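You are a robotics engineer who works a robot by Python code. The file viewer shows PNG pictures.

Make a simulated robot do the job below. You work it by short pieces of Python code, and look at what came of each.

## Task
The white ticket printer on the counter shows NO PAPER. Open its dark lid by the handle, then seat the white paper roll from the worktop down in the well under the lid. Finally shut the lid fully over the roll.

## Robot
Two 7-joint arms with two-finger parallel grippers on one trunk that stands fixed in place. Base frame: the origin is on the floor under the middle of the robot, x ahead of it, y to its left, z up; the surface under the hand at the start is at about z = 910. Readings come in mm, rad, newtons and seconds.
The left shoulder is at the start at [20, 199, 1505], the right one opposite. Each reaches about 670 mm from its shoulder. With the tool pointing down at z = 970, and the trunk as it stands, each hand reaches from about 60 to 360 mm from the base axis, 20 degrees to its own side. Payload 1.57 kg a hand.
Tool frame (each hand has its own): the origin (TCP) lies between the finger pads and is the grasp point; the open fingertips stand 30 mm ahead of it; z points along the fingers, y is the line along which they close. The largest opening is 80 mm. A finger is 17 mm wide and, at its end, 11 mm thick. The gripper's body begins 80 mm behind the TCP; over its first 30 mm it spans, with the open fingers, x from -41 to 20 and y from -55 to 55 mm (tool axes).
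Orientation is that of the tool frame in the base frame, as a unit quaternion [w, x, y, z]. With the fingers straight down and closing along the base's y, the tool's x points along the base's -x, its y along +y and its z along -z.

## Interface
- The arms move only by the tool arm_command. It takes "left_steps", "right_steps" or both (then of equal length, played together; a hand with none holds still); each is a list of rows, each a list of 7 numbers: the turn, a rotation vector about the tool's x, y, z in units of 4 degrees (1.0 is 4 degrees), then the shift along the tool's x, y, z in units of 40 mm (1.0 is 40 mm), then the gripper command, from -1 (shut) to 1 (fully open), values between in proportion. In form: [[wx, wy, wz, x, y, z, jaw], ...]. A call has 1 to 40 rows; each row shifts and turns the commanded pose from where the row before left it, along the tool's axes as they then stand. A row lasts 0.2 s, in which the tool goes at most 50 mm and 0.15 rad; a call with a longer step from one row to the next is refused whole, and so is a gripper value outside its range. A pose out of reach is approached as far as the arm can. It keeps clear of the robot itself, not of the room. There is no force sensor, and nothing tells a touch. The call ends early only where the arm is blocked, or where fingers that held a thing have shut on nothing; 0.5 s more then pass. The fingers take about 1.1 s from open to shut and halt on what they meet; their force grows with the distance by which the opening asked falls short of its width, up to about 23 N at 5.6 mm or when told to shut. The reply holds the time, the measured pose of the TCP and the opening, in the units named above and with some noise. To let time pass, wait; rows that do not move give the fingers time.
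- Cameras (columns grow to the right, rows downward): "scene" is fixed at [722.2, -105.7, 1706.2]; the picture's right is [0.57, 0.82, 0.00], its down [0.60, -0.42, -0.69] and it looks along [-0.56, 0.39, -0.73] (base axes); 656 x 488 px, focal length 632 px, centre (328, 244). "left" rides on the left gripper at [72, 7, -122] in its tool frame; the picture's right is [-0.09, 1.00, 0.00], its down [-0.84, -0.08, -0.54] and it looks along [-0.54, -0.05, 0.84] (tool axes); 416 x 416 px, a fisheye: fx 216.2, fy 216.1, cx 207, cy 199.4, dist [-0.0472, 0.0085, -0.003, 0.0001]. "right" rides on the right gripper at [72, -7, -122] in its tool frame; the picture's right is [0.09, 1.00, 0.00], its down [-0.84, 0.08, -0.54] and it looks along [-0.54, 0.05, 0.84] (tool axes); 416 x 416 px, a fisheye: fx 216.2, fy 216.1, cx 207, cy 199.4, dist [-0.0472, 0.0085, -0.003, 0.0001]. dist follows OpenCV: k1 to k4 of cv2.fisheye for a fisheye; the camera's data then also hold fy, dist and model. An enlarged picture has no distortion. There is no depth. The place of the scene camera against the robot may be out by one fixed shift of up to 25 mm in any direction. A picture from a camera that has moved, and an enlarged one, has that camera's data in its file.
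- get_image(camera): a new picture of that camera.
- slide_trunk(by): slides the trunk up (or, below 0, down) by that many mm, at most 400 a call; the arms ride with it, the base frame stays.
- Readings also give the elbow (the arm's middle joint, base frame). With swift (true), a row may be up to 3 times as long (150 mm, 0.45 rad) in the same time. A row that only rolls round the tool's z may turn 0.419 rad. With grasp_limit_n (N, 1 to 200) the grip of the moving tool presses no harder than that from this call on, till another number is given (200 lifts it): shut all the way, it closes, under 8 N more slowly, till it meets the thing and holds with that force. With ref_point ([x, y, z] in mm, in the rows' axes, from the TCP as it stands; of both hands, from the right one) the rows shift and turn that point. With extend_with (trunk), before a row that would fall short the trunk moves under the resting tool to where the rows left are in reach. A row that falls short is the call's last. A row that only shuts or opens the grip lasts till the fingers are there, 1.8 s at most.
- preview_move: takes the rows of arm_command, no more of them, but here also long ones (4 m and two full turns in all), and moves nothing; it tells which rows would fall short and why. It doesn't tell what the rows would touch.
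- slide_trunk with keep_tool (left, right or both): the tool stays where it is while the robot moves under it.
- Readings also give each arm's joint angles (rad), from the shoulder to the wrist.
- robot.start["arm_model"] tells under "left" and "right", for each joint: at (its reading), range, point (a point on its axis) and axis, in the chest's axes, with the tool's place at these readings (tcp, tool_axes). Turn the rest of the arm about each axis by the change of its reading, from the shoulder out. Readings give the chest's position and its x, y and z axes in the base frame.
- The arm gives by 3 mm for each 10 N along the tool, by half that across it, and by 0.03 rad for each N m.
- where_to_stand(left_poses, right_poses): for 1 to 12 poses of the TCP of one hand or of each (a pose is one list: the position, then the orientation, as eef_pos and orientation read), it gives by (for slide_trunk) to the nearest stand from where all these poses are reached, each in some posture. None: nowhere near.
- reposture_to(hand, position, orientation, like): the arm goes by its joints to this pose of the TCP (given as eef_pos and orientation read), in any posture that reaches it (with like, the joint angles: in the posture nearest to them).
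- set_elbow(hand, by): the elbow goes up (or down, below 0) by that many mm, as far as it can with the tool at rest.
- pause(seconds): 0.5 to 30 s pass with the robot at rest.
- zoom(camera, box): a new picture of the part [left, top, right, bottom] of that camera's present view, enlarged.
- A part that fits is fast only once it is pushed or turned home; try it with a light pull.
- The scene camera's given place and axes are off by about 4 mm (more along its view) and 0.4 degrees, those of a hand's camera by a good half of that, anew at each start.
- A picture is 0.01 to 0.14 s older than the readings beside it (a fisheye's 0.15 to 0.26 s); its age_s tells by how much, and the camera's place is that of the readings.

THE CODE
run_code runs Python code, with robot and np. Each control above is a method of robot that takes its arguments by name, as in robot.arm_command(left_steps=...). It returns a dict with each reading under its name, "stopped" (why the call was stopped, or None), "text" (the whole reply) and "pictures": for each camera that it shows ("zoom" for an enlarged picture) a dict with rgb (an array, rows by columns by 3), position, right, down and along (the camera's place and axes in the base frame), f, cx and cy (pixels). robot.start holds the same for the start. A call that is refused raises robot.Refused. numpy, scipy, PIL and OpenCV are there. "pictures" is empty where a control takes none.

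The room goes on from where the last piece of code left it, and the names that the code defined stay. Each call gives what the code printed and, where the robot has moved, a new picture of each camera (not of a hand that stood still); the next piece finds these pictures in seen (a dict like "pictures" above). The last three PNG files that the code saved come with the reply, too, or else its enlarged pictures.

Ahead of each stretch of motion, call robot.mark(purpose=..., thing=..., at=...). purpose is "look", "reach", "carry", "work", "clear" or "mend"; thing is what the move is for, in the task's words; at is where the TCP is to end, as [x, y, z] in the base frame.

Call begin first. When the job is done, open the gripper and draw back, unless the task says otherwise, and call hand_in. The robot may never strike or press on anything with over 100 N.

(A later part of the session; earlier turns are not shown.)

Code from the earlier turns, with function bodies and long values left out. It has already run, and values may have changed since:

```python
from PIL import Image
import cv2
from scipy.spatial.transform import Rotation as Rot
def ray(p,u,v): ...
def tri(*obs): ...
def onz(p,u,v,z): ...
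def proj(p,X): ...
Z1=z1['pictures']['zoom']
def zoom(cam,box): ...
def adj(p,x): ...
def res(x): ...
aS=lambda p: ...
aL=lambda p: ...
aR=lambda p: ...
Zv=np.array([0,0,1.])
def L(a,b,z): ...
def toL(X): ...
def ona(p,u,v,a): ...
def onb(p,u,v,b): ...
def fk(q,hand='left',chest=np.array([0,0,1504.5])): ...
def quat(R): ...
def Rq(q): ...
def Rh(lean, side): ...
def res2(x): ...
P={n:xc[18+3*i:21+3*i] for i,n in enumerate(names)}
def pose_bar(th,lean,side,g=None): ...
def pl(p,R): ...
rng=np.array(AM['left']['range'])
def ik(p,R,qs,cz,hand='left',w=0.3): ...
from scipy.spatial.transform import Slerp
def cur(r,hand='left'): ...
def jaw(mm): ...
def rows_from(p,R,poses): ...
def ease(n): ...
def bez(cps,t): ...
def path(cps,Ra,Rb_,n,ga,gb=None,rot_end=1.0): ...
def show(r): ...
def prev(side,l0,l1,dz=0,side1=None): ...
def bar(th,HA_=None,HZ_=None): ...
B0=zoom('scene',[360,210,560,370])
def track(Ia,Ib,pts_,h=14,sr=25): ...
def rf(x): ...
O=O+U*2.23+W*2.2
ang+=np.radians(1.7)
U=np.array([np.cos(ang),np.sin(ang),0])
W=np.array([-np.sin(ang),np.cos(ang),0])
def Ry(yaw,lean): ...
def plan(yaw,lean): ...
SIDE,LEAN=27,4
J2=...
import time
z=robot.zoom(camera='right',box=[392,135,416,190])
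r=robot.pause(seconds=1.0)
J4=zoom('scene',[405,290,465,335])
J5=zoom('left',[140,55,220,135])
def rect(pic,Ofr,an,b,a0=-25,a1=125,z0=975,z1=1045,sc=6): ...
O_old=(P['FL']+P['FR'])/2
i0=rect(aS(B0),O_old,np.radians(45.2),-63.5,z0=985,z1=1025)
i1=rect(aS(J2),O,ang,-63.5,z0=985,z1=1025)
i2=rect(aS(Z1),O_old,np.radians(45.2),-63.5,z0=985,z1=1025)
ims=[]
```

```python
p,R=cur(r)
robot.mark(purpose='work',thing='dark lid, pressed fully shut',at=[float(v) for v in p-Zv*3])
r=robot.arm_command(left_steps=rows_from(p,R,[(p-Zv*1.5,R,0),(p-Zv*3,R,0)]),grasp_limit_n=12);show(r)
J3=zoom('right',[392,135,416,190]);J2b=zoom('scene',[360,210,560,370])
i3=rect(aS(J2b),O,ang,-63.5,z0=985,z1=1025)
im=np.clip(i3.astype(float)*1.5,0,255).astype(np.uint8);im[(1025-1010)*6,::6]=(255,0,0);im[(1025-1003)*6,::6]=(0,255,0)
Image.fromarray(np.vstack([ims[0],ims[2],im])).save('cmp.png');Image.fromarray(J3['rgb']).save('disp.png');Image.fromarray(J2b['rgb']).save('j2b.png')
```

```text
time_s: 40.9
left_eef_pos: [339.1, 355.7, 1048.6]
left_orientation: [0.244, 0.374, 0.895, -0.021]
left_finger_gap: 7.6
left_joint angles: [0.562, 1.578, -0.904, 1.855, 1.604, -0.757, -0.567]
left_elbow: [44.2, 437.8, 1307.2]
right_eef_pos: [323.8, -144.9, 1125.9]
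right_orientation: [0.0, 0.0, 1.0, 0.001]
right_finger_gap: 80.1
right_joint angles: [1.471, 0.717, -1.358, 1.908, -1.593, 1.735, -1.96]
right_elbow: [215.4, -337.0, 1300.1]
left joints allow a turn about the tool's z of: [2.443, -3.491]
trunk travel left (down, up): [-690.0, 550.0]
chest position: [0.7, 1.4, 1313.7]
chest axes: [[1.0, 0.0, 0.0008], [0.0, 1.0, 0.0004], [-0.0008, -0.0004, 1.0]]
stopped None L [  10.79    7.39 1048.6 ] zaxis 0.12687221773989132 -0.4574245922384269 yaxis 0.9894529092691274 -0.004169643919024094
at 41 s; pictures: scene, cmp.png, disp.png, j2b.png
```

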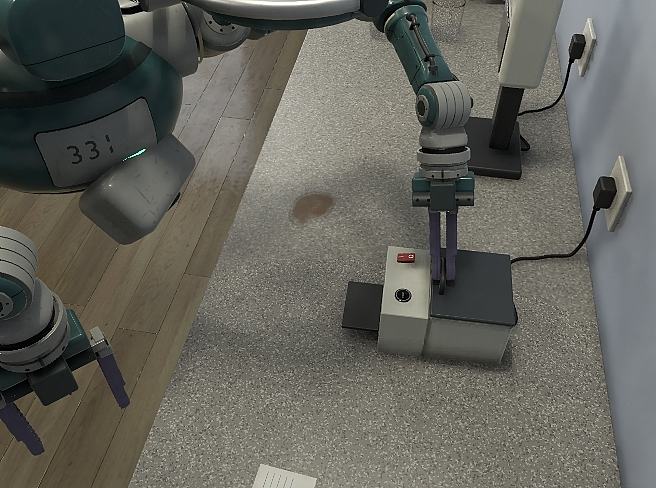

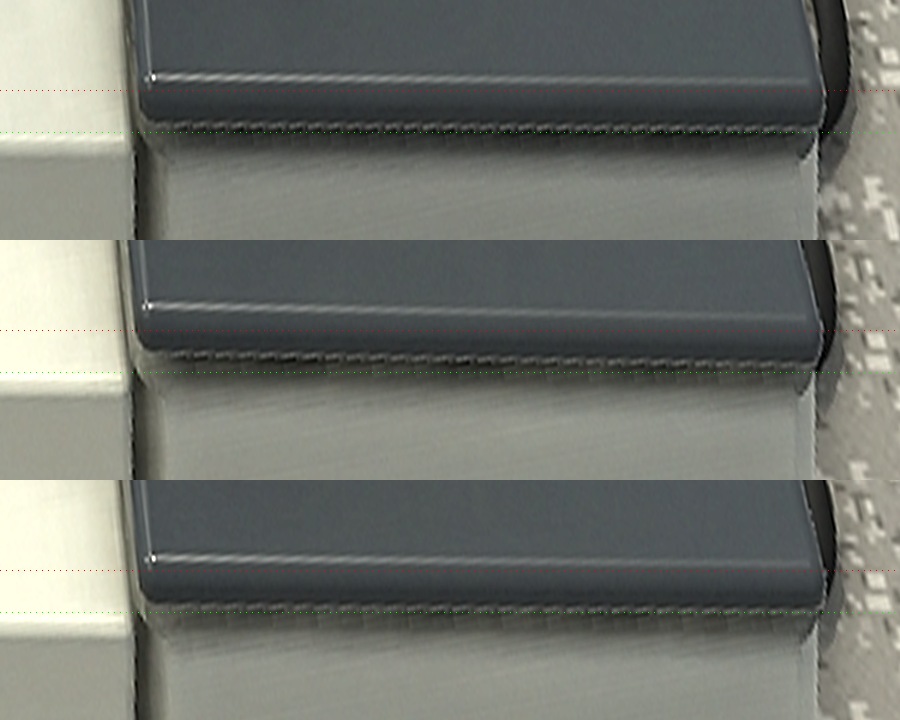

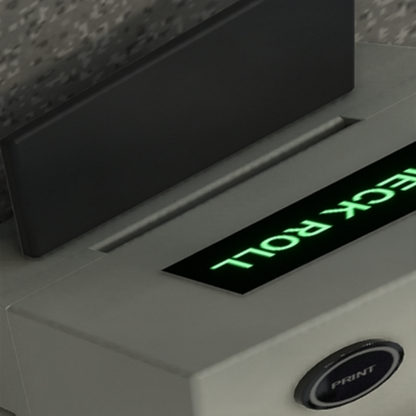

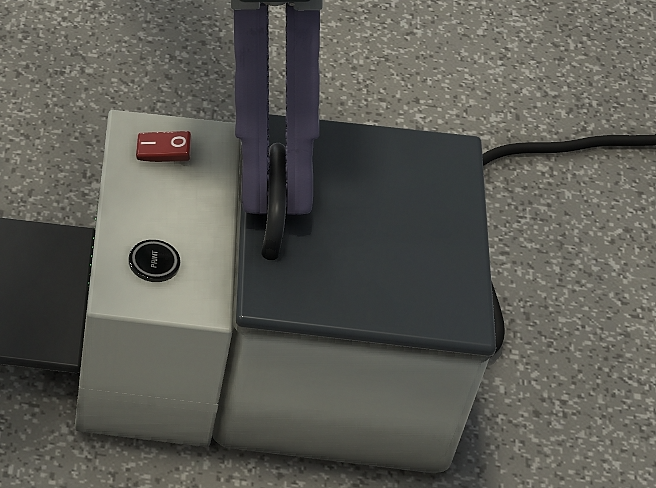

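```python
p,R=cur(r);G=19.;gp=p+R[:,2]*G
d0=gp-bar(0);d1=L(147.5,-1.0,1107.5)-bar(94)
print(toL(gp),toL(bar(94)))
Rc=Rh(4,SIDE)
reopen=[]
for th in (2,6,12,19,26,33,40,47,54,61,68,75,82,88,92,94):
    f=th/94;RR=Slerp([0,1],Rot.from_matrix([R,Rc]))(max(0,(f-0.65)/0.35)).as_matrix()
    reopen.append((bar(th)+d0*(1-f)+d1*f-RR[:,2]*G,RR,0))
print(robot.preview_move(left_steps=rows_from(p,R,reopen))['text'])
YW=np.degrees(ang)+90
out_=reopen[-1][0]-Rc[:,2]*48
def chain(L1,yaw2,xy,verbose=False):
    R1=Ry(YW,L1);g1=L(56.3,-1,952);p1=g1-R1[:,2]*15
    R2=Ry(yaw2,L1-90);g2=np.array([xy[0],xy[1],941.]);p2=g2-R2[:,2]*15
    R3=Ry(yaw2-90,8);p3=g2-R3[:,2]*15
    keys=[(out_,Rc),(L(20,0,1130),Ry(YW-20,20)),(p1,R1),(p1+Zv*115,R1),(p2+Zv*90,R2),(p2,R2),(p2-R2[:,2]*40+Zv*40,R2),(p3+Zv*70,R3),(p3,R3),(p3+Zv*110,R3),(L(52,0,1080),Ry(YW,8)),(L(52,0,962),Ry(YW,8))]
    q=np.array([1.398,1.014,-0.752,0.565,1.384,-1.635,-1.265]);worst=0;qs=[]
    for (pa,Ra),(pb,Rb2) in zip(keys[:-1],keys[1:]):
        for pp,RR,_ in path([pa,pb],Ra,Rb2,4,0):
            q,e=ik(pp,RR,q,1314);worst=max(worst,e);qs.append(q)
        if verbose:print(q,fk(q,'left',np.array([0,0,1314]))[2][[3,5]].ravel())
    qs=np.array(qs);print(L1,yaw2,xy,'err %.1f'%worst,'margin',np.minimum(qs-rng[:,0],rng[:,1]-qs).min(0))
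    return keys
for xy in ((385,92),(330,110),(330,50)):
    for yaw2 in (150,170,190,210):
        chain(32,yaw2,xy)
```

```text
[  13.2    -1.31 1031.88] [ 148.39   -0.   1104.57]
every row is in reach
32 150 (385, 92) err 46.2 margin [1.7  0.45 1.37 0.19 1.29 0.16 1.4 ]
32 170 (385, 92) err 11.5 margin [1.78 0.64 1.24 0.19 1.07 0.3  1.4 ]
32 190 (385, 92) err 0.0 margin [1.62 0.75 1.29 0.52 1.09 0.23 1.08]
32 210 (385, 92) err 0.0 margin [1.3  0.71 1.27 0.52 1.3  0.2  0.58]
32 150 (330, 110) err 15.3 margin [1.72 0.64 1.07 0.19 0.87 0.16 1.4 ]
32 170 (330, 110) err 0.0 margin [1.73 0.91 1.32 0.51 1.   0.2  1.35]
32 190 (330, 110) err 0.0 margin [1.4  0.93 1.28 0.52 0.93 0.16 1.07]
32 210 (330, 110) err 0.0 margin [1.12 0.89 1.23 0.45 1.08 0.13 0.54]
32 150 (330, 50) err 11.2 margin [1.67 0.52 1.   0.19 0.89 0.23 1.4 ]
32 170 (330, 50) err 0.0 margin [1.71 0.75 1.21 0.52 1.08 0.19 1.21]
32 190 (330, 50) err 0.0 margin [1.42 0.72 1.18 0.52 1.15 0.16 0.86]
32 210 (330, 50) err 0.0 margin [1.16 0.67 1.17 0.39 1.33 0.12 0.26]
at 41 s; pictures: scene
```

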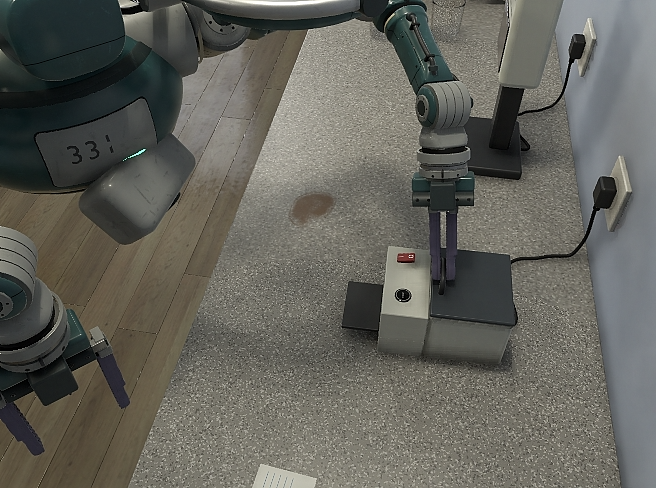

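```python
robot.mark(purpose='mend',thing='dark lid, reopened because the display shows CHECK ROLL',at=[float(v) for v in reopen[-1][0]])
r=robot.arm_command(left_steps=rows_from(p,R,reopen),grasp_limit_n=10);show(r);print(toL(reopen[-1][0]))
H1=zoom('left',[150,110,250,210]);H5=zoom('scene',[360,170,600,380]);H3=zoom('scene',[490,190,590,290])
```

```text
time_s: 44.5
left_eef_pos: [431.3, 454.2, 1123.2]
left_orientation: [0.226, 0.365, 0.901, -0.055]
left_finger_gap: 8.3
left_joint angles: [1.286, 0.956, -0.75, 0.567, 1.407, -1.52, -1.251]
left_elbow: [172.3, 383.1, 1288.5]
right_eef_pos: [323.4, -145.5, 1125.8]
right_orientation: [0.0, 0.0, 1.0, 0.001]
right_finger_gap: 80.1
right_joint angles: [1.471, 0.717, -1.358, 1.908, -1.593, 1.735, -1.96]
right_elbow: [215.4, -337.0, 1300.1]
left joints allow a turn about the tool's z of: [1.745, -4.189]
trunk travel left (down, up): [-690.0, 550.0]
chest position: [0.4, 1.0, 1313.7]
chest axes: [[1.0, 0.0, 0.0002], [0.0, 1.0, -0.0003], [-0.0002, 0.0003, 1.0]]
stopped None L [ 145.71    7.37 1123.2 ] zaxis 0.05805329375844532 -0.44888167666712403 yaxis 0.9978225688534931 -0.001917970438393978
[ 146.32    7.63 1124.39]
at 44 s; pictures: scene, left, 333_zoom.png, 334_zoom.png, 335_zoom.png
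```

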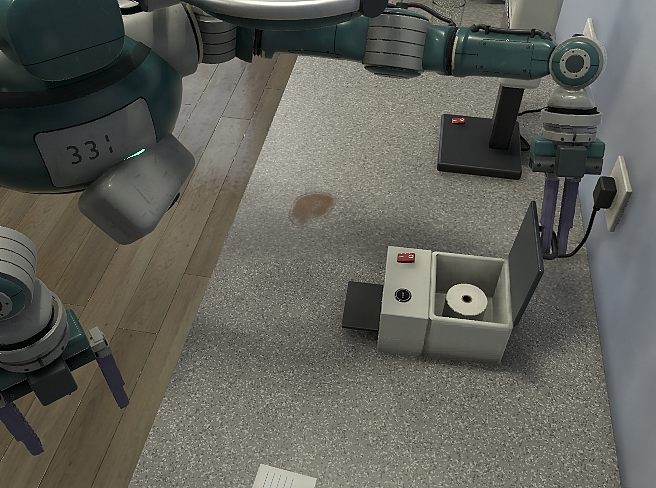

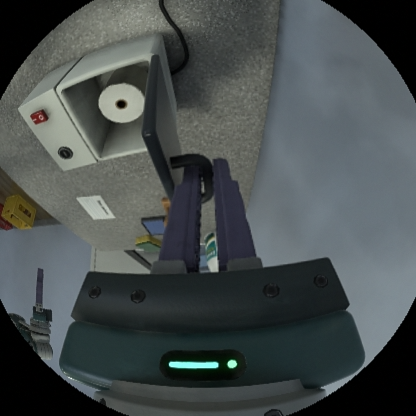

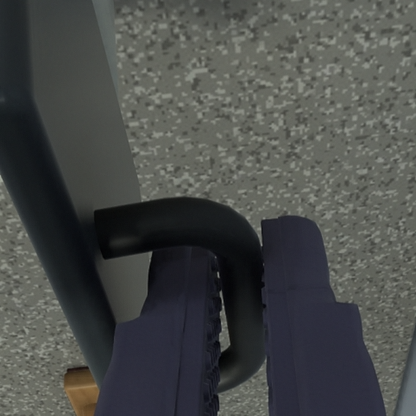

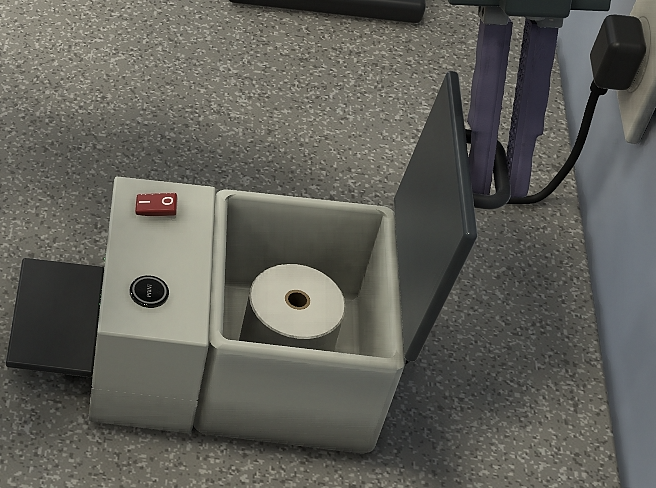

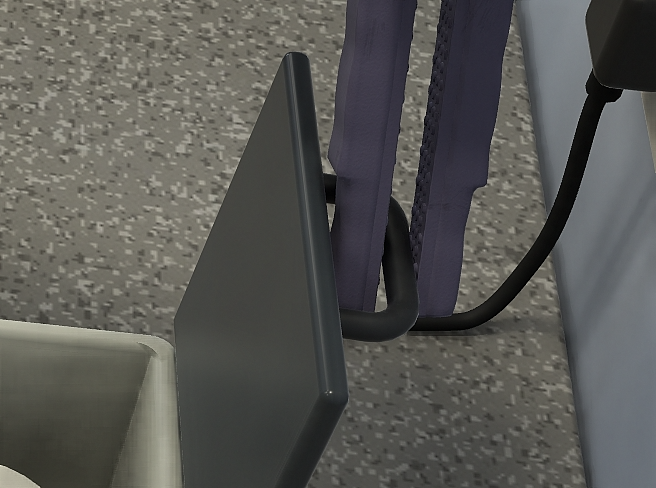

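```python
p,R=cur(r);zc=R[:,2]
out_=p-zc*50-U*0
ps1=[(p,R,15)]+[(p-zc*d+U*0.04*d,R,15) for d in (6,18,34,52)]
L1=30;R1=Ry(YW,L1);g1=L(56.3,-1.3,952);p1=g1-R1[:,2]*15;over1=p1+Zv*78
pa=ps1[-1][0]
ps2=path([pa,pa-U*70+Zv*22,over1+Zv*90,over1],R,R1,17,15,71)
def clear_print(ps):
    for pp,RR,g in ps:
        tips=np.array([toL(pp+RR@np.array([x,y,30])) for x in(-8.5,8.5) for y in(-g/2-12,g/2+12)])
        body=np.array([toL(pp+RR@np.array([x,y,-80])) for x in(-41,20) for y in(-55,55)])
        print(toL(pp),round(g),'tip amax %.0f zmin %.0f'%(tips[:,0].max(),tips[:,2].min()),'body amax %.0f zmin %.0f'%(body[:,0].max(),body[:,2].min()),'cam',toL(pp+RR@np.array([82,7,-116])),'wrist',toL(pp-RR[:,2]*210))
clear_print(ps2+[(p1,R1,71)])
rows=rows_from(p,R,ps1+ps2)
print(max(np.linalg.norm(x[:3])*4 for x in rows),max(np.linalg.norm(x[3:6])*40 for x in rows))
R2=Ry(198,L1-90);g2=np.array([350,68,941.]);p2=g2-R2[:,2]*15
t=robot.preview_move(left_steps=rows_from(p,R,ps1+ps2+[(p1,R1,71),(p1+Zv*115,R1,0)]+path([p1+Zv*115,p2+Zv*90],R1,R2,8,0)+[(p2,R2,0)]))['text'];print(t)
```

```text
[ 137.71   30.6  1171.55] 18 tip amax 161 zmin 1140 body amax 187 zmin 1230 cam [ 133.76  156.12 1238.31] wrist [ 120.47  124.7  1358.5 ]
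[ 129.2    30.16 1173.27] 21 tip amax 156 zmin 1141 body amax 178 zmin 1232 cam [ 116.7  155.4 1239.5] wrist [ 105.59  123.65 1359.82]
[ 119.76   29.24 1174.17] 25 tip amax 150 zmin 1142 body amax 168 zmin 1232 cam [  97.2   153.4  1239.78] wrist [  88.71  121.46 1360.26]
[ 109.9    27.75 1173.77] 30 tip amax 143 zmin 1142 body amax 157 zmin 1232 cam [  76.1   149.7  1238.69] wrist [  70.58  117.81 1359.36]
[ 100.04   25.66 1171.67] 35 tip amax 137 zmin 1139 body amax 145 zmin 1230 cam [  54.25  144.03 1235.85] wrist [  51.94  112.49 1356.72]
[  90.59   23.   1167.59] 41 tip amax 130 zmin 1135 body amax 133 zmin 1225 cam [  32.45  136.24 1231.03] wrist [  33.53  105.45 1352.11]
[  81.85   19.88 1161.42] 46 tip amax 124 zmin 1129 body amax 122 zmin 1219 cam [  11.47  126.39 1224.13] wrist [  15.97   96.74 1345.41]
[  74.04   16.47 1153.15] 52 tip amax 118 zmin 1121 body amax 110 zmin 1211 cam [  -8.03  114.69 1215.17] wrist [  -0.17   86.61 1336.65]
[  67.32   12.94 1142.95] 58 tip amax 112 zmin 1111 body amax 99 zmin 1201 cam [ -25.51  101.51 1204.34] wrist [ -14.46   75.4  1326.01]
[  61.75    9.53 1131.11] 64 tip amax 106 zmin 1099 body amax 88 zmin 1189 cam [ -40.57   87.36 1191.94] wrist [ -26.61   63.54 1313.79]
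[  57.34    6.41 1118.  ] 69 tip amax 100 zmin 1086 body amax 79 zmin 1176 cam [ -53.01   72.79 1178.39] wrist [ -36.48   51.52 1300.38]
[  54.01    3.75 1104.12] 71 tip amax 93 zmin 1073 body amax 70 zmin 1162 cam [ -62.77   58.4  1164.15] wrist [ -44.07   39.83 1286.28]
[  51.66    1.66 1090.02] 71 tip amax 87 zmin 1059 body amax 63 zmin 1148 cam [ -69.99   44.75 1149.79] wrist [ -49.51   28.89 1272.01]
[  50.14    0.17 1076.26] 71 tip amax 82 zmin 1045 body amax 57 zmin 1135 cam [ -74.93   32.32 1135.86] wrist [ -53.07   19.1  1258.16]
[  49.28   -0.75 1063.44] 71 tip amax 77 zmin 1033 body amax 51 zmin 1122 cam [ -77.97   21.5  1122.95] wrist [ -55.1   10.7 1245.3]
[  48.89   -1.19 1052.16] 71 tip amax 74 zmin 1022 body amax 47 zmin 1111 cam [ -79.57   12.56 1111.63] wrist [ -56.01    3.87 1234.02]
[  48.8    -1.3  1042.99] 71 tip amax 71 zmin 1013 body amax 44 zmin 1102 cam [ -80.21    5.7  1102.45] wrist [ -56.2    -1.3  1224.86]
[ 48.8   -1.3  964.99] 71 tip amax 71 zmin 935 body amax 44 zmin 1024 cam [ -80.21    5.7  1024.45] wrist [ -56.2    -1.3  1146.86]
6.621207464195944 17.97258074472845
every row is in reach
at 44 s; pictures: scene
```

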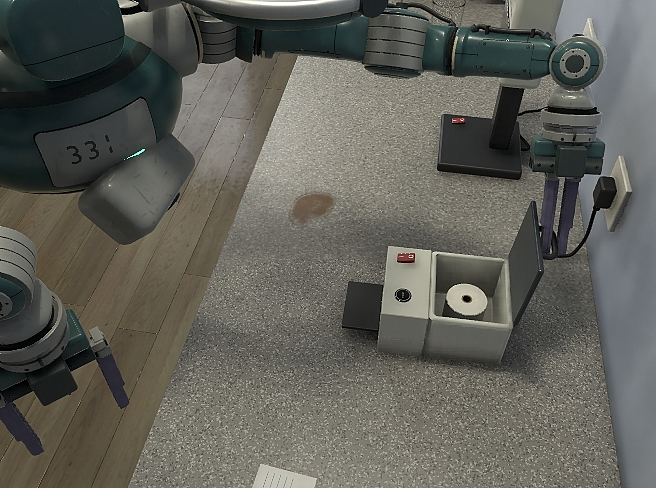

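```python
ps2=path([pa,pa-U*105+Zv*22,over1+Zv*95-U*14,over1],R,R1,16,15,71)
ps2=[(a,b,15+56*float(np.clip((i-2)/9,0,1))) for i,(a,b,c) in enumerate(ps2)]
def lid_d(ps):
    out=[]
    for pp,RR,g in ps:
        tips=np.array([toL(pp+RR@np.array([x,y,z])) for x in(-8.5,8.5) for y in(-g/2-14,g/2+14) for z in (30,0,-30)])
        out.append(np.hypot(np.maximum(0,np.maximum(117-tips[:,0],tips[:,0]-128)),np.maximum(0,tips[:,2]-1121)).min())
    return np.array(out)
print(lid_d(ps2))
t=robot.preview_move(left_steps=rows_from(p,R,ps1+ps2))['text'];print(t)
if 'every row' in t and lid_d(ps2).min()>14:
    robot.mark(purpose='mend',thing='white paper roll, to be turned onto its side',at=[float(v) for v in p1])
    r=robot.arm_command(left_steps=[[0,0,0,0,0,0,jaw(15)]]+rows_from(p,R,ps1+ps2));show(r);print(toL(over1))
    K1=zoom('left',[110,70,310,270]);H6=zoom('scene',[360,170,600,380])
```

```text
[18.92 25.58 24.48 23.97 23.   24.26 24.69 24.04 27.02 30.84 34.05 36.86 40.08 42.58 44.47 45.84]
every row is in reach
time_s: 49.6
left_eef_pos: [371.2, 376.1, 1041.1]
left_orientation: [0.239, -0.383, 0.886, 0.101]
left_finger_gap: 70.6
left_joint angles: [0.723, 1.176, -0.918, 1.908, 0.717, -1.47, 1.491]
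left_elbow: [104.8, 410.2, 1241.2]
right_eef_pos: [324.8, -144.1, 1125.0]
right_orientation: [0.0, 0.0, 1.0, 0.001]
right_finger_gap: 80.1
right_joint angles: [1.471, 0.716, -1.358, 1.908, -1.593, 1.735, -1.96]
right_elbow: [215.4, -337.0, 1300.1]
left joints allow a turn about the tool's z of: [4.712, -2.967]
trunk travel left (down, up): [-690.0, 550.0]
chest position: [0.3, 1.2, 1313.5]
chest axes: [[1.0, 0.0, -0.0001], [0.0, 1.0, 0.0001], [0.0001, -0.0001, 1.0]]
stopped None L [  47.62   -2.11 1041.1 ] zaxis 0.5013599325839119 -0.005368625132778786 yaxis 0.0036218999963530626 0.9999850108723315
[  48.8    -1.3  1042.99]
at 50 s; pictures: scene, left, 341_zoom.png, 342_zoom.png
```

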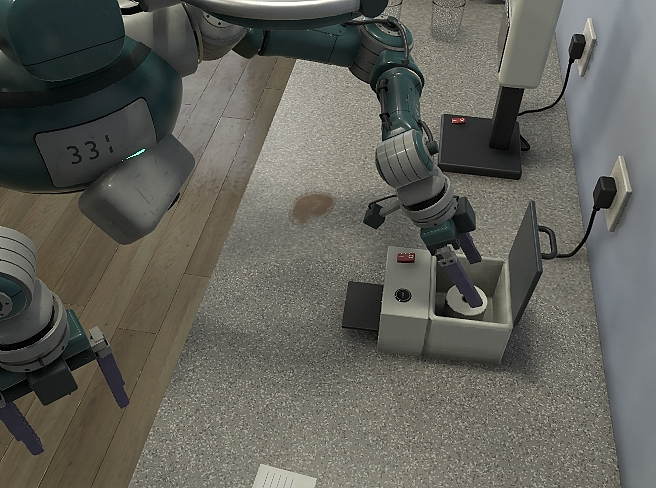

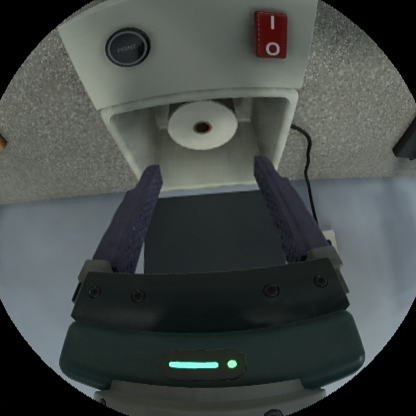

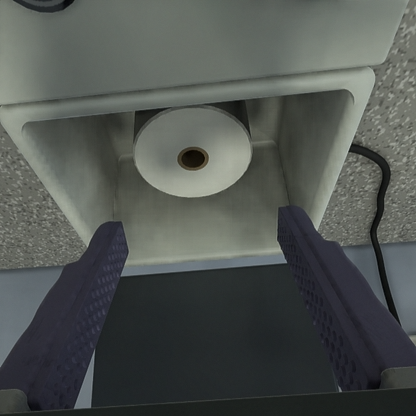

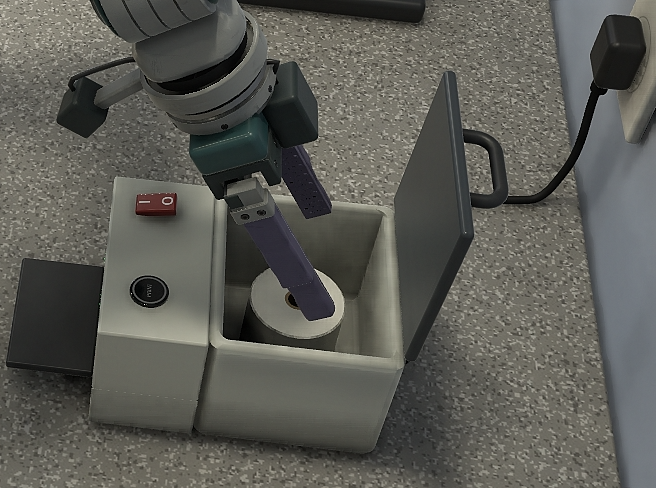

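```python
print('roll',toL(onz(K1,193,158,976)),toL(tri((K1,193,158),(aS(H5),297,299))[0]))
print('rim',toL(onz(K1,21,125,1003)),toL(onz(K1,355,92,1003)))
for b in (-8,5,16):print('cam low',b,onb(aS(H6),85,140,b),onb(aS(H6),107,116,b),onb(aS(H6),57,120,b))
print(toL(K1['position']))
```

```text
roll [ 53.35  -2.05 976.  ] [ 53.41  -1.75 976.55]
rim [   4.49  -59.59 1003.  ] [   5.27   57.34 1003.  ]
cam low -8 [ -86.63   -8.   1105.89] [ -75.37   -8.   1126.61] [-103.29   -8.   1119.65]
cam low 5 [ -87.07    5.   1092.85] [ -75.57    5.   1114.02] [-104.09    5.   1106.91]
cam low 16 [ -87.45   16.   1081.81] [ -75.73   16.   1103.36] [-104.78   16.   1096.13]
[ -75.26    6.56 1110.4 ]
at 50 s; pictures: none, as the robot has not moved
```

```python
p,R=cur(r)
g1=L(55.3,-1.8,953);p1=g1-R1[:,2]*15
r=robot.arm_command(left_steps=rows_from(p,R,path([p,p1],R,R1,6,71))+[[0,0,0,0,0,0,-1]],grasp_limit_n=22);show(r);print(toL(p1))
K2=zoom('left',[110,70,310,270]);H7=zoom('scene',[360,170,600,380])
```

```text
time_s: 52.5
left_eef_pos: [369.9, 378.1, 966.9]
left_orientation: [0.238, -0.386, 0.885, 0.103]
left_finger_gap: 58.8
left_joint angles: [0.595, 1.061, -0.983, 1.723, 0.559, -1.288, 1.541]
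left_elbow: [111.0, 397.0, 1211.7]
right_eef_pos: [324.8, -144.2, 1125.0]
right_orientation: [0.0, 0.0, 1.0, 0.001]
right_finger_gap: 80.1
right_joint angles: [1.471, 0.717, -1.358, 1.908, -1.593, 1.735, -1.96]
right_elbow: [215.4, -337.0, 1300.1]
left joints allow a turn about the tool's z of: [4.887, -2.967]
trunk travel left (down, up): [-690.0, 550.0]
chest position: [0.3, 1.2, 1313.5]
chest axes: [[1.0, 0.0, 0.0], [0.0, 1.0, 0.0], [0.0, 0.0, 1.0]]
stopped None L [ 48.19   0.2  966.9 ] zaxis 0.5010412409134113 0.0005813604948996993 yaxis -0.003624649852900758 0.9999924131194885
[ 47.8   -1.8  965.99]
at 53 s; pictures: scene, left, 345_zoom.png, 346_zoom.png
```

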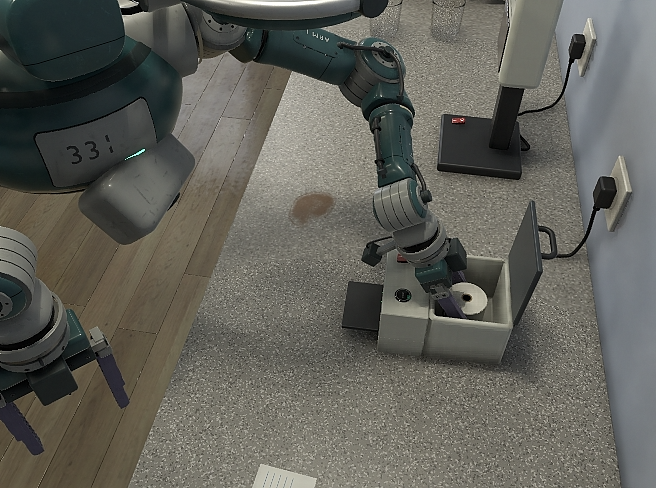

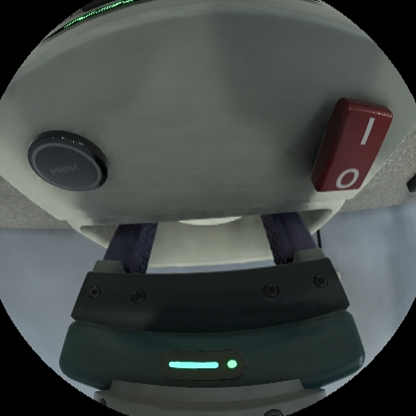

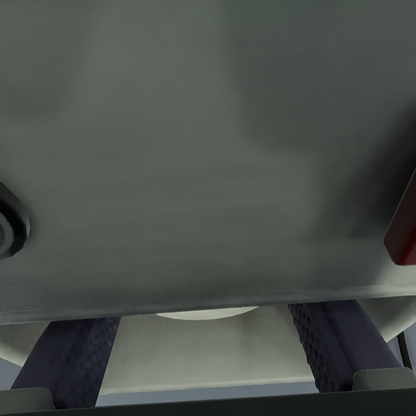

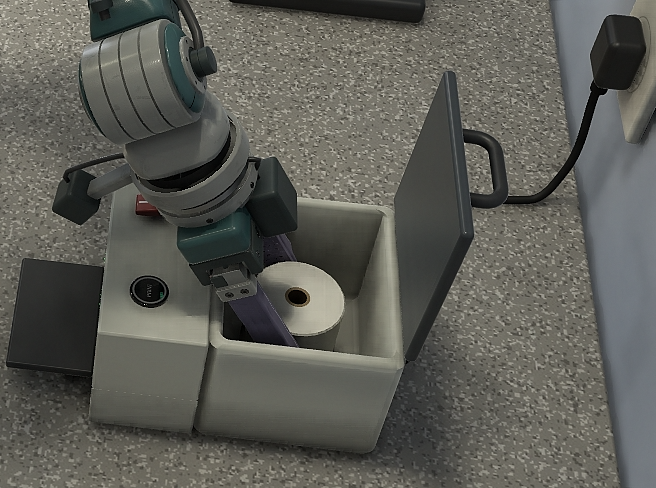

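```python
p,R=cur(r)
c0=L(55.5,0,947.5);offc=R.T@(c0-p);axt=R.T@Zv;print(offc,axt)
R2=Ry(200,L1-90);c2=np.array([340,58,941.]);print(R2@axt)
c1=c0+Zv*78
ps=[(c0+(c1-c0)*t-R@offc,R,0) for t in (0.1,0.33,0.65,1.0)]
n=18;sl=Slerp([0,1],Rot.from_matrix([R,R2]));e=ease(n)
for i in range(1,n+1):
    t=i/n;tt=1-(1-t)**1.4
    cc=bez([c1,c1+Zv*95,c2+Zv*175+U*60+W*40,c2+Zv*70,c2+Zv*14],tt);RR=sl(e[i-1]).as_matrix()
    ps.append((cc-RR@offc,RR,0))
def boxd(X,lo,hi):X=toL(X);return float(np.linalg.norm(np.maximum(0,np.maximum(np.array(lo)-X,X-np.array(hi)))))
def prd(X):return min(boxd(X,(-68,-65,900),(0,65,1014)),boxd(X,(0,-65,900),(112,-57,1004)),boxd(X,(0,57,900),(112,65,1004)),boxd(X,(106,-65,900),(150,65,1122)),boxd(X,(-126,-46,925),(-68,46,945)))
for pp,RR,g in ps:print(toL(pp+RR@offc),'roll %.0f block %.0f wrist %.0f cam %.0f'%(prd(pp+RR@offc),prd(pp+RR@np.array([-41,0,-85])),prd(pp-RR[:,2]*210),prd(pp+RR@np.array([82,7,-116]))))
rows=rows_from(p,R,ps)
print(max(np.linalg.norm(x[:3])*4 for x in rows),max(np.linalg.norm(x[3:6])*40 for x in rows))
R3=Ry(110,8);p2=c2-R2@offc;p3=c2-R3[:,2]*15
print(robot.preview_move(left_steps=rows_from(p,R,ps+[(p2,R2,0)]+path([p2,p2-R2[:,2]*70+Zv*50,p3+Zv*75],R2,R3,8,80)+[(p3,R3,80)]))['text'])
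```

```text
[ 3.4  -0.2  20.45] [-0.5  -0.   -0.87]
[-0.34  0.94 -0.  ]
[ 55.5  -0.  955.3] roll 51 block 65 wrist 142 cam 24
[ 55.5   -0.   973.24] roll 51 block 65 wrist 160 cam 40
[ 55.5  -0.  998.2] roll 51 block 65 wrist 180 cam 64
[  55.5   -0.  1025.5] roll 51 block 67 wrist 194 cam 91
[  48.96   -5.07 1051.2 ] roll 57 block 79 wrist 210 cam 123
[  32.16  -18.07 1069.54] roll 64 block 99 wrist 229 cam 150
[   8.74  -36.11 1081.15] roll 68 block 118 wrist 248 cam 173
[ -18.33  -56.88 1086.75] roll 73 block 136 wrist 263 cam 193
[ -46.76  -78.58 1087.11] roll 74 block 152 wrist 274 cam 209
[ -74.75  -99.84 1083.06] roll 78 block 167 wrist 279 cam 222
[-101.03 -119.67 1075.42] roll 89 block 164 wrist 280 cam 232
[-124.72 -137.44 1065.02] roll 105 block 149 wrist 276 cam 238
[-145.29 -152.75 1052.66] roll 123 block 134 wrist 260 cam 240
[-162.5  -165.46 1039.1 ] roll 140 block 119 wrist 239 cam 237
[-176.36 -175.59 1025.03] roll 155 block 105 wrist 215 cam 230
[-187.02 -183.31 1011.07] roll 164 block 93 wrist 189 cam 220
[-194.82 -188.89  997.78] roll 167 block 86 wrist 164 cam 207
[-200.13 -192.65  985.59] roll 169 block 84 wrist 139 cam 193
[-203.42 -194.94  974.86] roll 170 block 86 wrist 116 cam 179
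[-205.16 -196.14  965.9 ] roll 171 block 75 wrist 97 cam 166
[-205.85 -196.61  959.  ] roll 171 block 67 wrist 81 cam 154
[-205.96 -196.68  955.  ] roll 171 block 62 wrist 71 cam 145
7.3296059243922445 33.96868608585554
every row is in reach
at 53 s; pictures: scene
```

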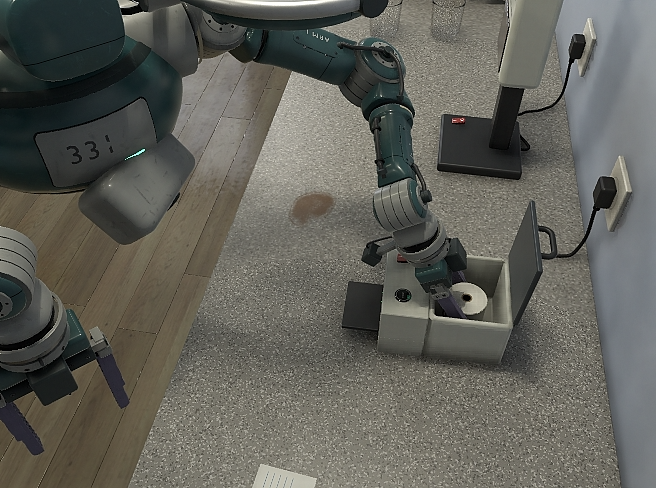

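```python
robot.mark(purpose='mend',thing='white paper roll, laid on its side on the worktop for a new grip',at=[float(v) for v in p2])
r=robot.arm_command(left_steps=rows);show(r);print(ps[-1][0])
p,R=cur(r);print('roll centre',p+R@offc,R@axt)
M1=zoom('left',[130,90,290,250]);M2=zoom('scene',[190,340,340,460]);M3=zoom('right',[275,100,375,200])
```

```text
time_s: 57.3
left_eef_pos: [332.1, 76.5, 963.2]
left_orientation: [0.288, 0.709, -0.498, 0.408]
left_finger_gap: 58.8
left_joint angles: [0.127, 0.614, -0.501, 1.627, 1.564, -0.84, 1.918]
left_elbow: [68.6, 327.2, 1115.0]
right_eef_pos: [324.6, -144.3, 1125.0]
right_orientation: [0.0, 0.0, 1.0, 0.001]
right_finger_gap: 80.1
right_joint angles: [1.473, 0.716, -1.358, 1.908, -1.592, 1.735, -1.96]
right_elbow: [215.4, -337.0, 1300.1]
left joints allow a turn about the tool's z of: [4.887, -1.047]
trunk travel left (down, up): [-690.0, 550.0]
chest position: [0.2, 1.1, 1313.3]
chest axes: [[1.0, 0.0, -0.0003], [0.0, 1.0, -0.0001], [0.0003, 0.0001, 1.0]]
stopped None L [-197.85 -178.27  963.2 ] zaxis -0.3955561617906703 -0.769612515131238 yaxis -0.8899340717203434 0.4560847338939295
[333.17  76.17 962.28]
roll centre [338.83  58.31 955.89] [-0.34  0.94  0.  ]
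at 57 s; pictures: scene, left, 351_zoom.png, 352_zoom.png, 353_zoom.png
```

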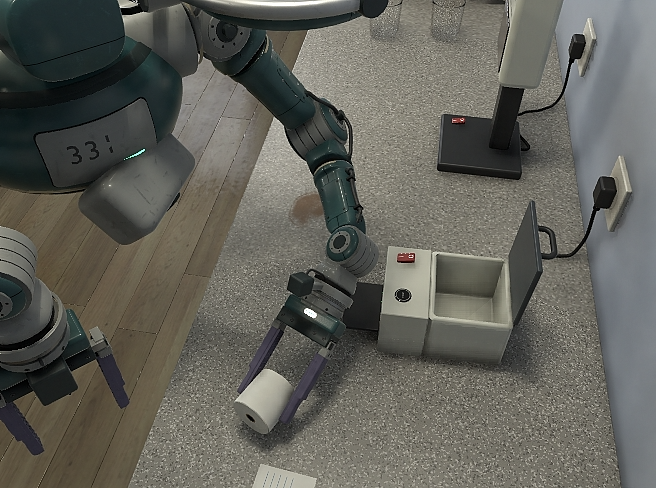

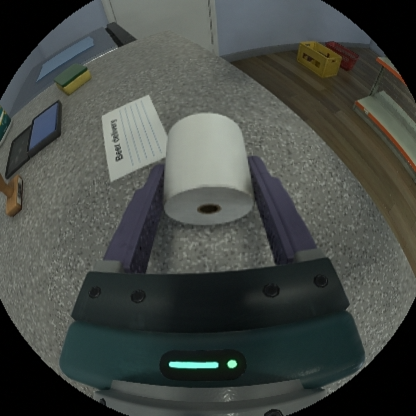

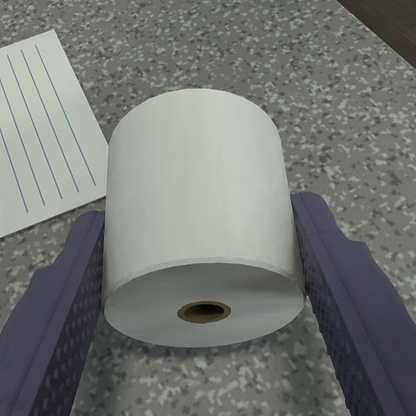

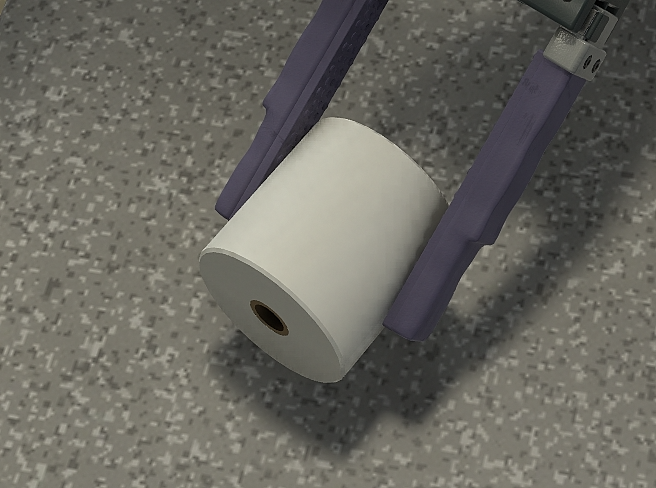

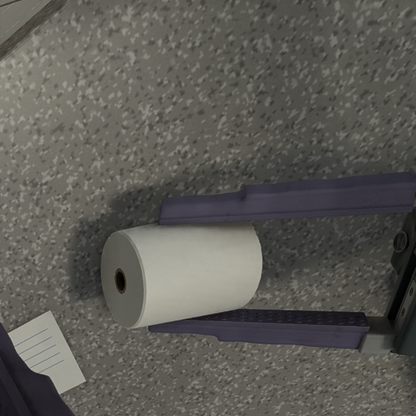

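```python
c=p+R@offc;ax=R@axt
X,e=tri((aS(M2),269,317),(M3,121,280));print(X,e,c-29*ax,proj(M1,c+29*ax))
if abs(X[2]-c[2])<5:
    dz=c[2]-940.3
    rows=rows_from(p,R,[(p-Zv*dz*t,R,0) for t in (0.35,0.7,0.9,1.0)])
    r=robot.arm_command(left_steps=rows);show(r)
    p,R=cur(r);print('roll centre',p+R@offc,R@axt)
    M1=zoom('left',[130,90,290,250]);M2=zoom('scene',[190,340,340,460]);M3=zoom('right',[275,100,375,200])
```

```text
[347.95  30.44 958.21] [1.46 1.46] [348.6   31.   955.88] [204.48 316.24]
time_s: 58.3
left_eef_pos: [331.9, 77.3, 946.3]
left_orientation: [0.289, 0.709, -0.498, 0.407]
left_finger_gap: 58.8
left_joint angles: [0.131, 0.578, -0.503, 1.541, 1.592, -0.841, 1.829]
left_elbow: [68.9, 318.1, 1112.6]
right_eef_pos: [324.7, -144.2, 1125.0]
right_orientation: [0.0, 0.0, 1.0, 0.001]
right_finger_gap: 80.1
right_joint angles: [1.473, 0.716, -1.358, 1.908, -1.592, 1.735, -1.96]
right_elbow: [215.4, -337.0, 1300.1]
left joints allow a turn about the tool's z of: [4.712, -1.047]
trunk travel left (down, up): [-690.0, 550.0]
chest position: [0.3, 1.2, 1313.3]
chest axes: [[1.0, 0.0, -0.0001], [0.0, 1.0, 0.0], [0.0001, 0.0, 1.0]]
stopped None L [-197.4  -177.58  946.3 ] zaxis -0.3976081530663109 -0.7683212254695693 yaxis -0.8892920162004426 0.45731835665069537
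roll centre [338.59  59.09 938.98] [-0.34  0.94  0.  ]
at 58 s; pictures: scene, left, 356_zoom.png, 357_zoom.png, 358_zoom.png
```

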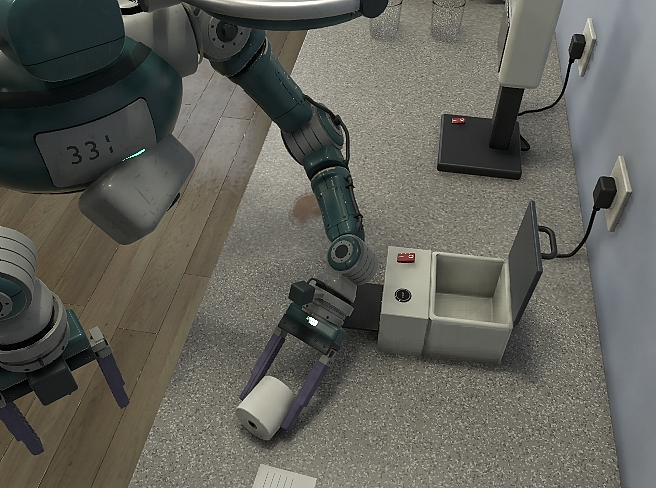

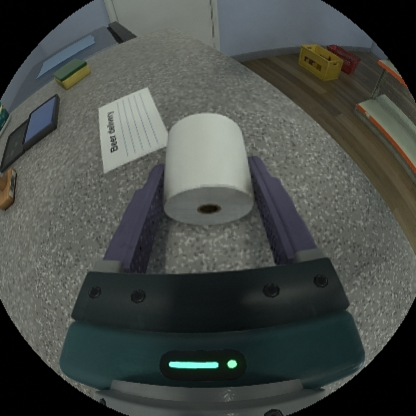

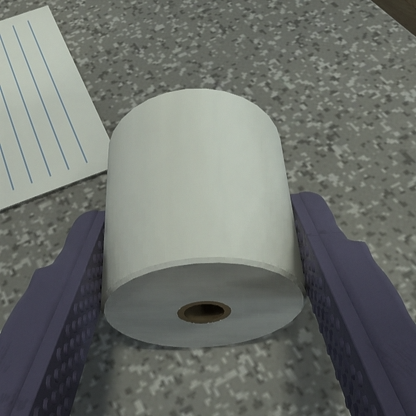

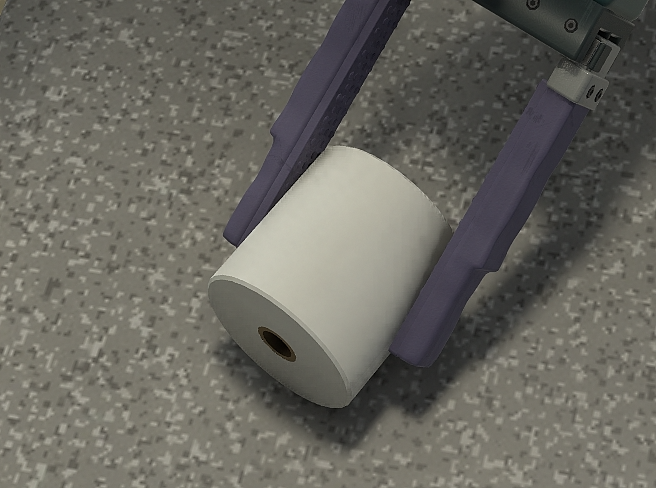

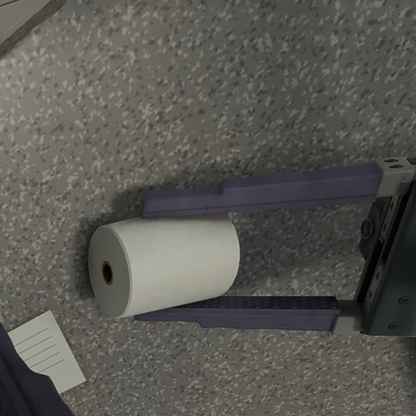

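```python
r=robot.arm_command(left_steps=[[0,0,0,0,0,0,jaw(63)],[0,0,0,0,0,0,jaw(80)]]);show(r)
M1b=zoom('left',[130,90,290,250]);M2b=zoom('scene',[190,340,340,460]);M3b=zoom('right',[275,100,375,200])
```

```text
time_s: 59.9
left_eef_pos: [331.9, 77.2, 946.4]
left_orientation: [0.288, 0.709, -0.498, 0.408]
left_finger_gap: 79.8
left_joint angles: [0.131, 0.578, -0.503, 1.541, 1.592, -0.841, 1.829]
left_elbow: [68.9, 318.1, 1112.6]
right_eef_pos: [324.8, -144.2, 1125.0]
right_orientation: [0.0, 0.0, 1.0, 0.001]
right_finger_gap: 80.1
right_joint angles: [1.473, 0.717, -1.358, 1.908, -1.592, 1.735, -1.96]
right_elbow: [215.4, -337.0, 1300.1]
left joints allow a turn about the tool's z of: [4.712, -1.047]
trunk travel left (down, up): [-690.0, 550.0]
chest position: [0.3, 1.2, 1313.3]
chest axes: [[1.0, 0.0, 0.0], [0.0, 1.0, 0.0], [0.0, 0.0, 1.0]]
stopped None L [-197.48 -177.65  946.4 ] zaxis -0.3955561617906703 -0.769612515131238 yaxis -0.8899340717203434 0.4560847338939295
at 60 s; pictures: scene, left, 361_zoom.png, 362_zoom.png, 363_zoom.png
```

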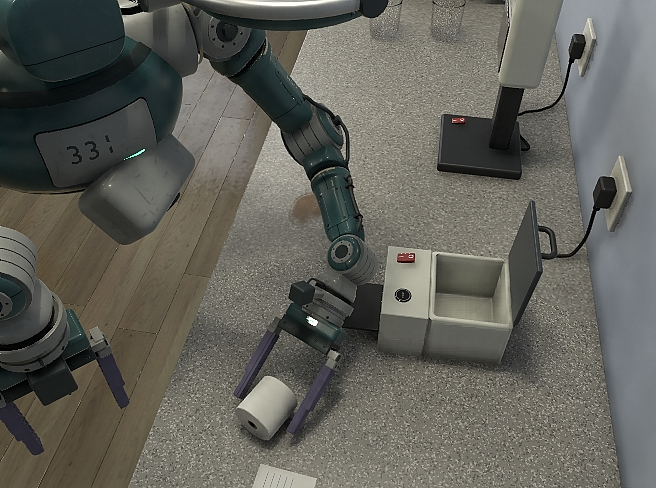

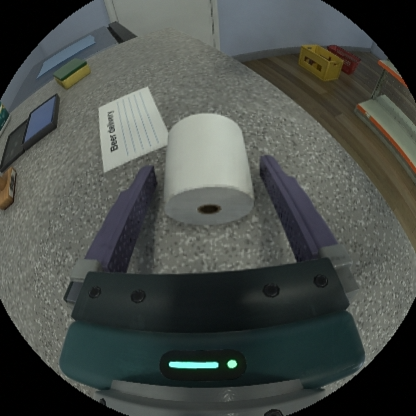

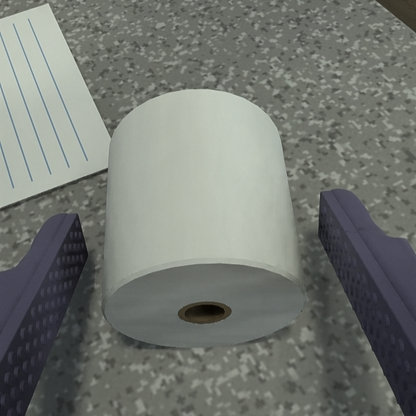

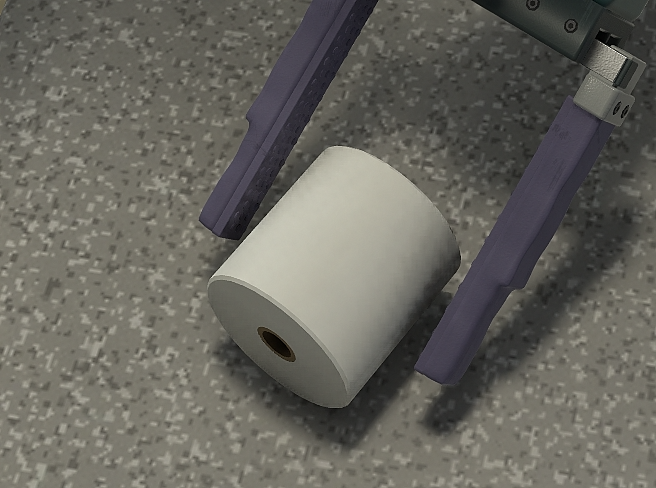

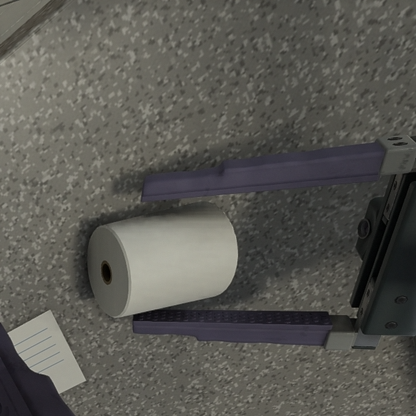

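```python
p,R=cur(r);c=p+R@offc;c[2]=940.5
R3=Ry(110,8);G3=15
p3=c-R3[:,2]*G3
tip0=p+R[:,2]*30;tip1=p3+R3[:,2]*30+Zv*60
n=19;ps=[]
def sm(t):t=float(np.clip(t,0,1));return 0.6*t+0.4*(3*t*t-2*t**3)
for i in range(1,n+1):
    t=i/n
    RR=Ry(200-90*sm((i-3.5)/(n-3.5)),-60+68*sm(t))
    zt=tip0[2]+(992-tip0[2])*sm(i/4.5)-(992-tip1[2])*sm((i-12)/7)
    tp=tip0+(tip1-tip0)*t;tp[2]=zt
    ps.append((tp-RR[:,2]*30,RR,80))
ax=R@axt
def rolld(X):
    d=X-c;h=d@ax;rr_=np.linalg.norm(d-h*ax);return np.hypot(max(0,abs(h)-29),max(0,rr_-30))
print([round(min(rolld(pp+RR@np.array([x,y,z])) for x in(-8.5,0,8.5) for y in(-40,40) for z in (30,15,0))) for pp,RR,g in ps])
rows=rows_from(p,R,ps)
print(max(np.linalg.norm(x[:3])*4 for x in rows),max(np.linalg.norm(x[3:6])*40 for x in rows))
t=robot.preview_move(left_steps=rows_from(p,R,ps+[(p3,R3,80)]))['text'];print(t)
if 'every row' in t:
    robot.mark(purpose='mend',thing='white paper roll, gripped by its flat ends',at=[float(v) for v in p3])
    r=robot.arm_command(left_steps=rows);show(r);print(ps[-1][0])
    N1=zoom('left',[130,90,290,250]);N2=zoom('scene',[190,340,340,460]);N3=zoom('right',[275,100,375,200])
    print(proj(N1,c+Zv*30+ax*29),proj(N1,c+Zv*30-ax*29))
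```

```text
[10, 11, 18, 26, 30, 29, 29, 28, 26, 25, 24, 23, 22, 22, 21, 20, 20, 19, 18]
8.13821796197245 17.26153593074406
every row is in reach
time_s: 64.2
left_eef_pos: [337.6, 58.2, 1016.2]
left_orientation: [0.068, -0.174, 0.982, 0.012]
left_finger_gap: 79.8
left_joint angles: [1.037, 0.332, -1.283, 1.73, 0.944, -1.738, 1.609]
left_elbow: [225.0, 253.8, 1197.4]
right_eef_pos: [324.8, -144.1, 1125.0]
right_orientation: [0.0, 0.0, 1.0, 0.001]
right_finger_gap: 80.1
right_joint angles: [1.473, 0.717, -1.358, 1.908, -1.592, 1.735, -1.96]
right_elbow: [215.4, -337.0, 1300.1]
left joints allow a turn about the tool's z of: [4.712, -1.571]
trunk travel left (down, up): [-690.0, 550.0]
chest position: [0.3, 1.2, 1313.3]
chest axes: [[1.0, 0.0, 0.0], [0.0, 1.0, 0.0001], [0.0, -0.0001, 1.0]]
stopped None L [-207.45 -194.79 1016.2 ] zaxis 0.12296396561934989 -0.06223241871021983 yaxis 0.45094839141446685 0.8925500204767487
[ 336.67   58.29 1015.35]
[273.59 193.18] [119.12 205.98]
at 64 s; pictures: scene, left, 367_zoom.png, 368_zoom.png, 369_zoom.png
```

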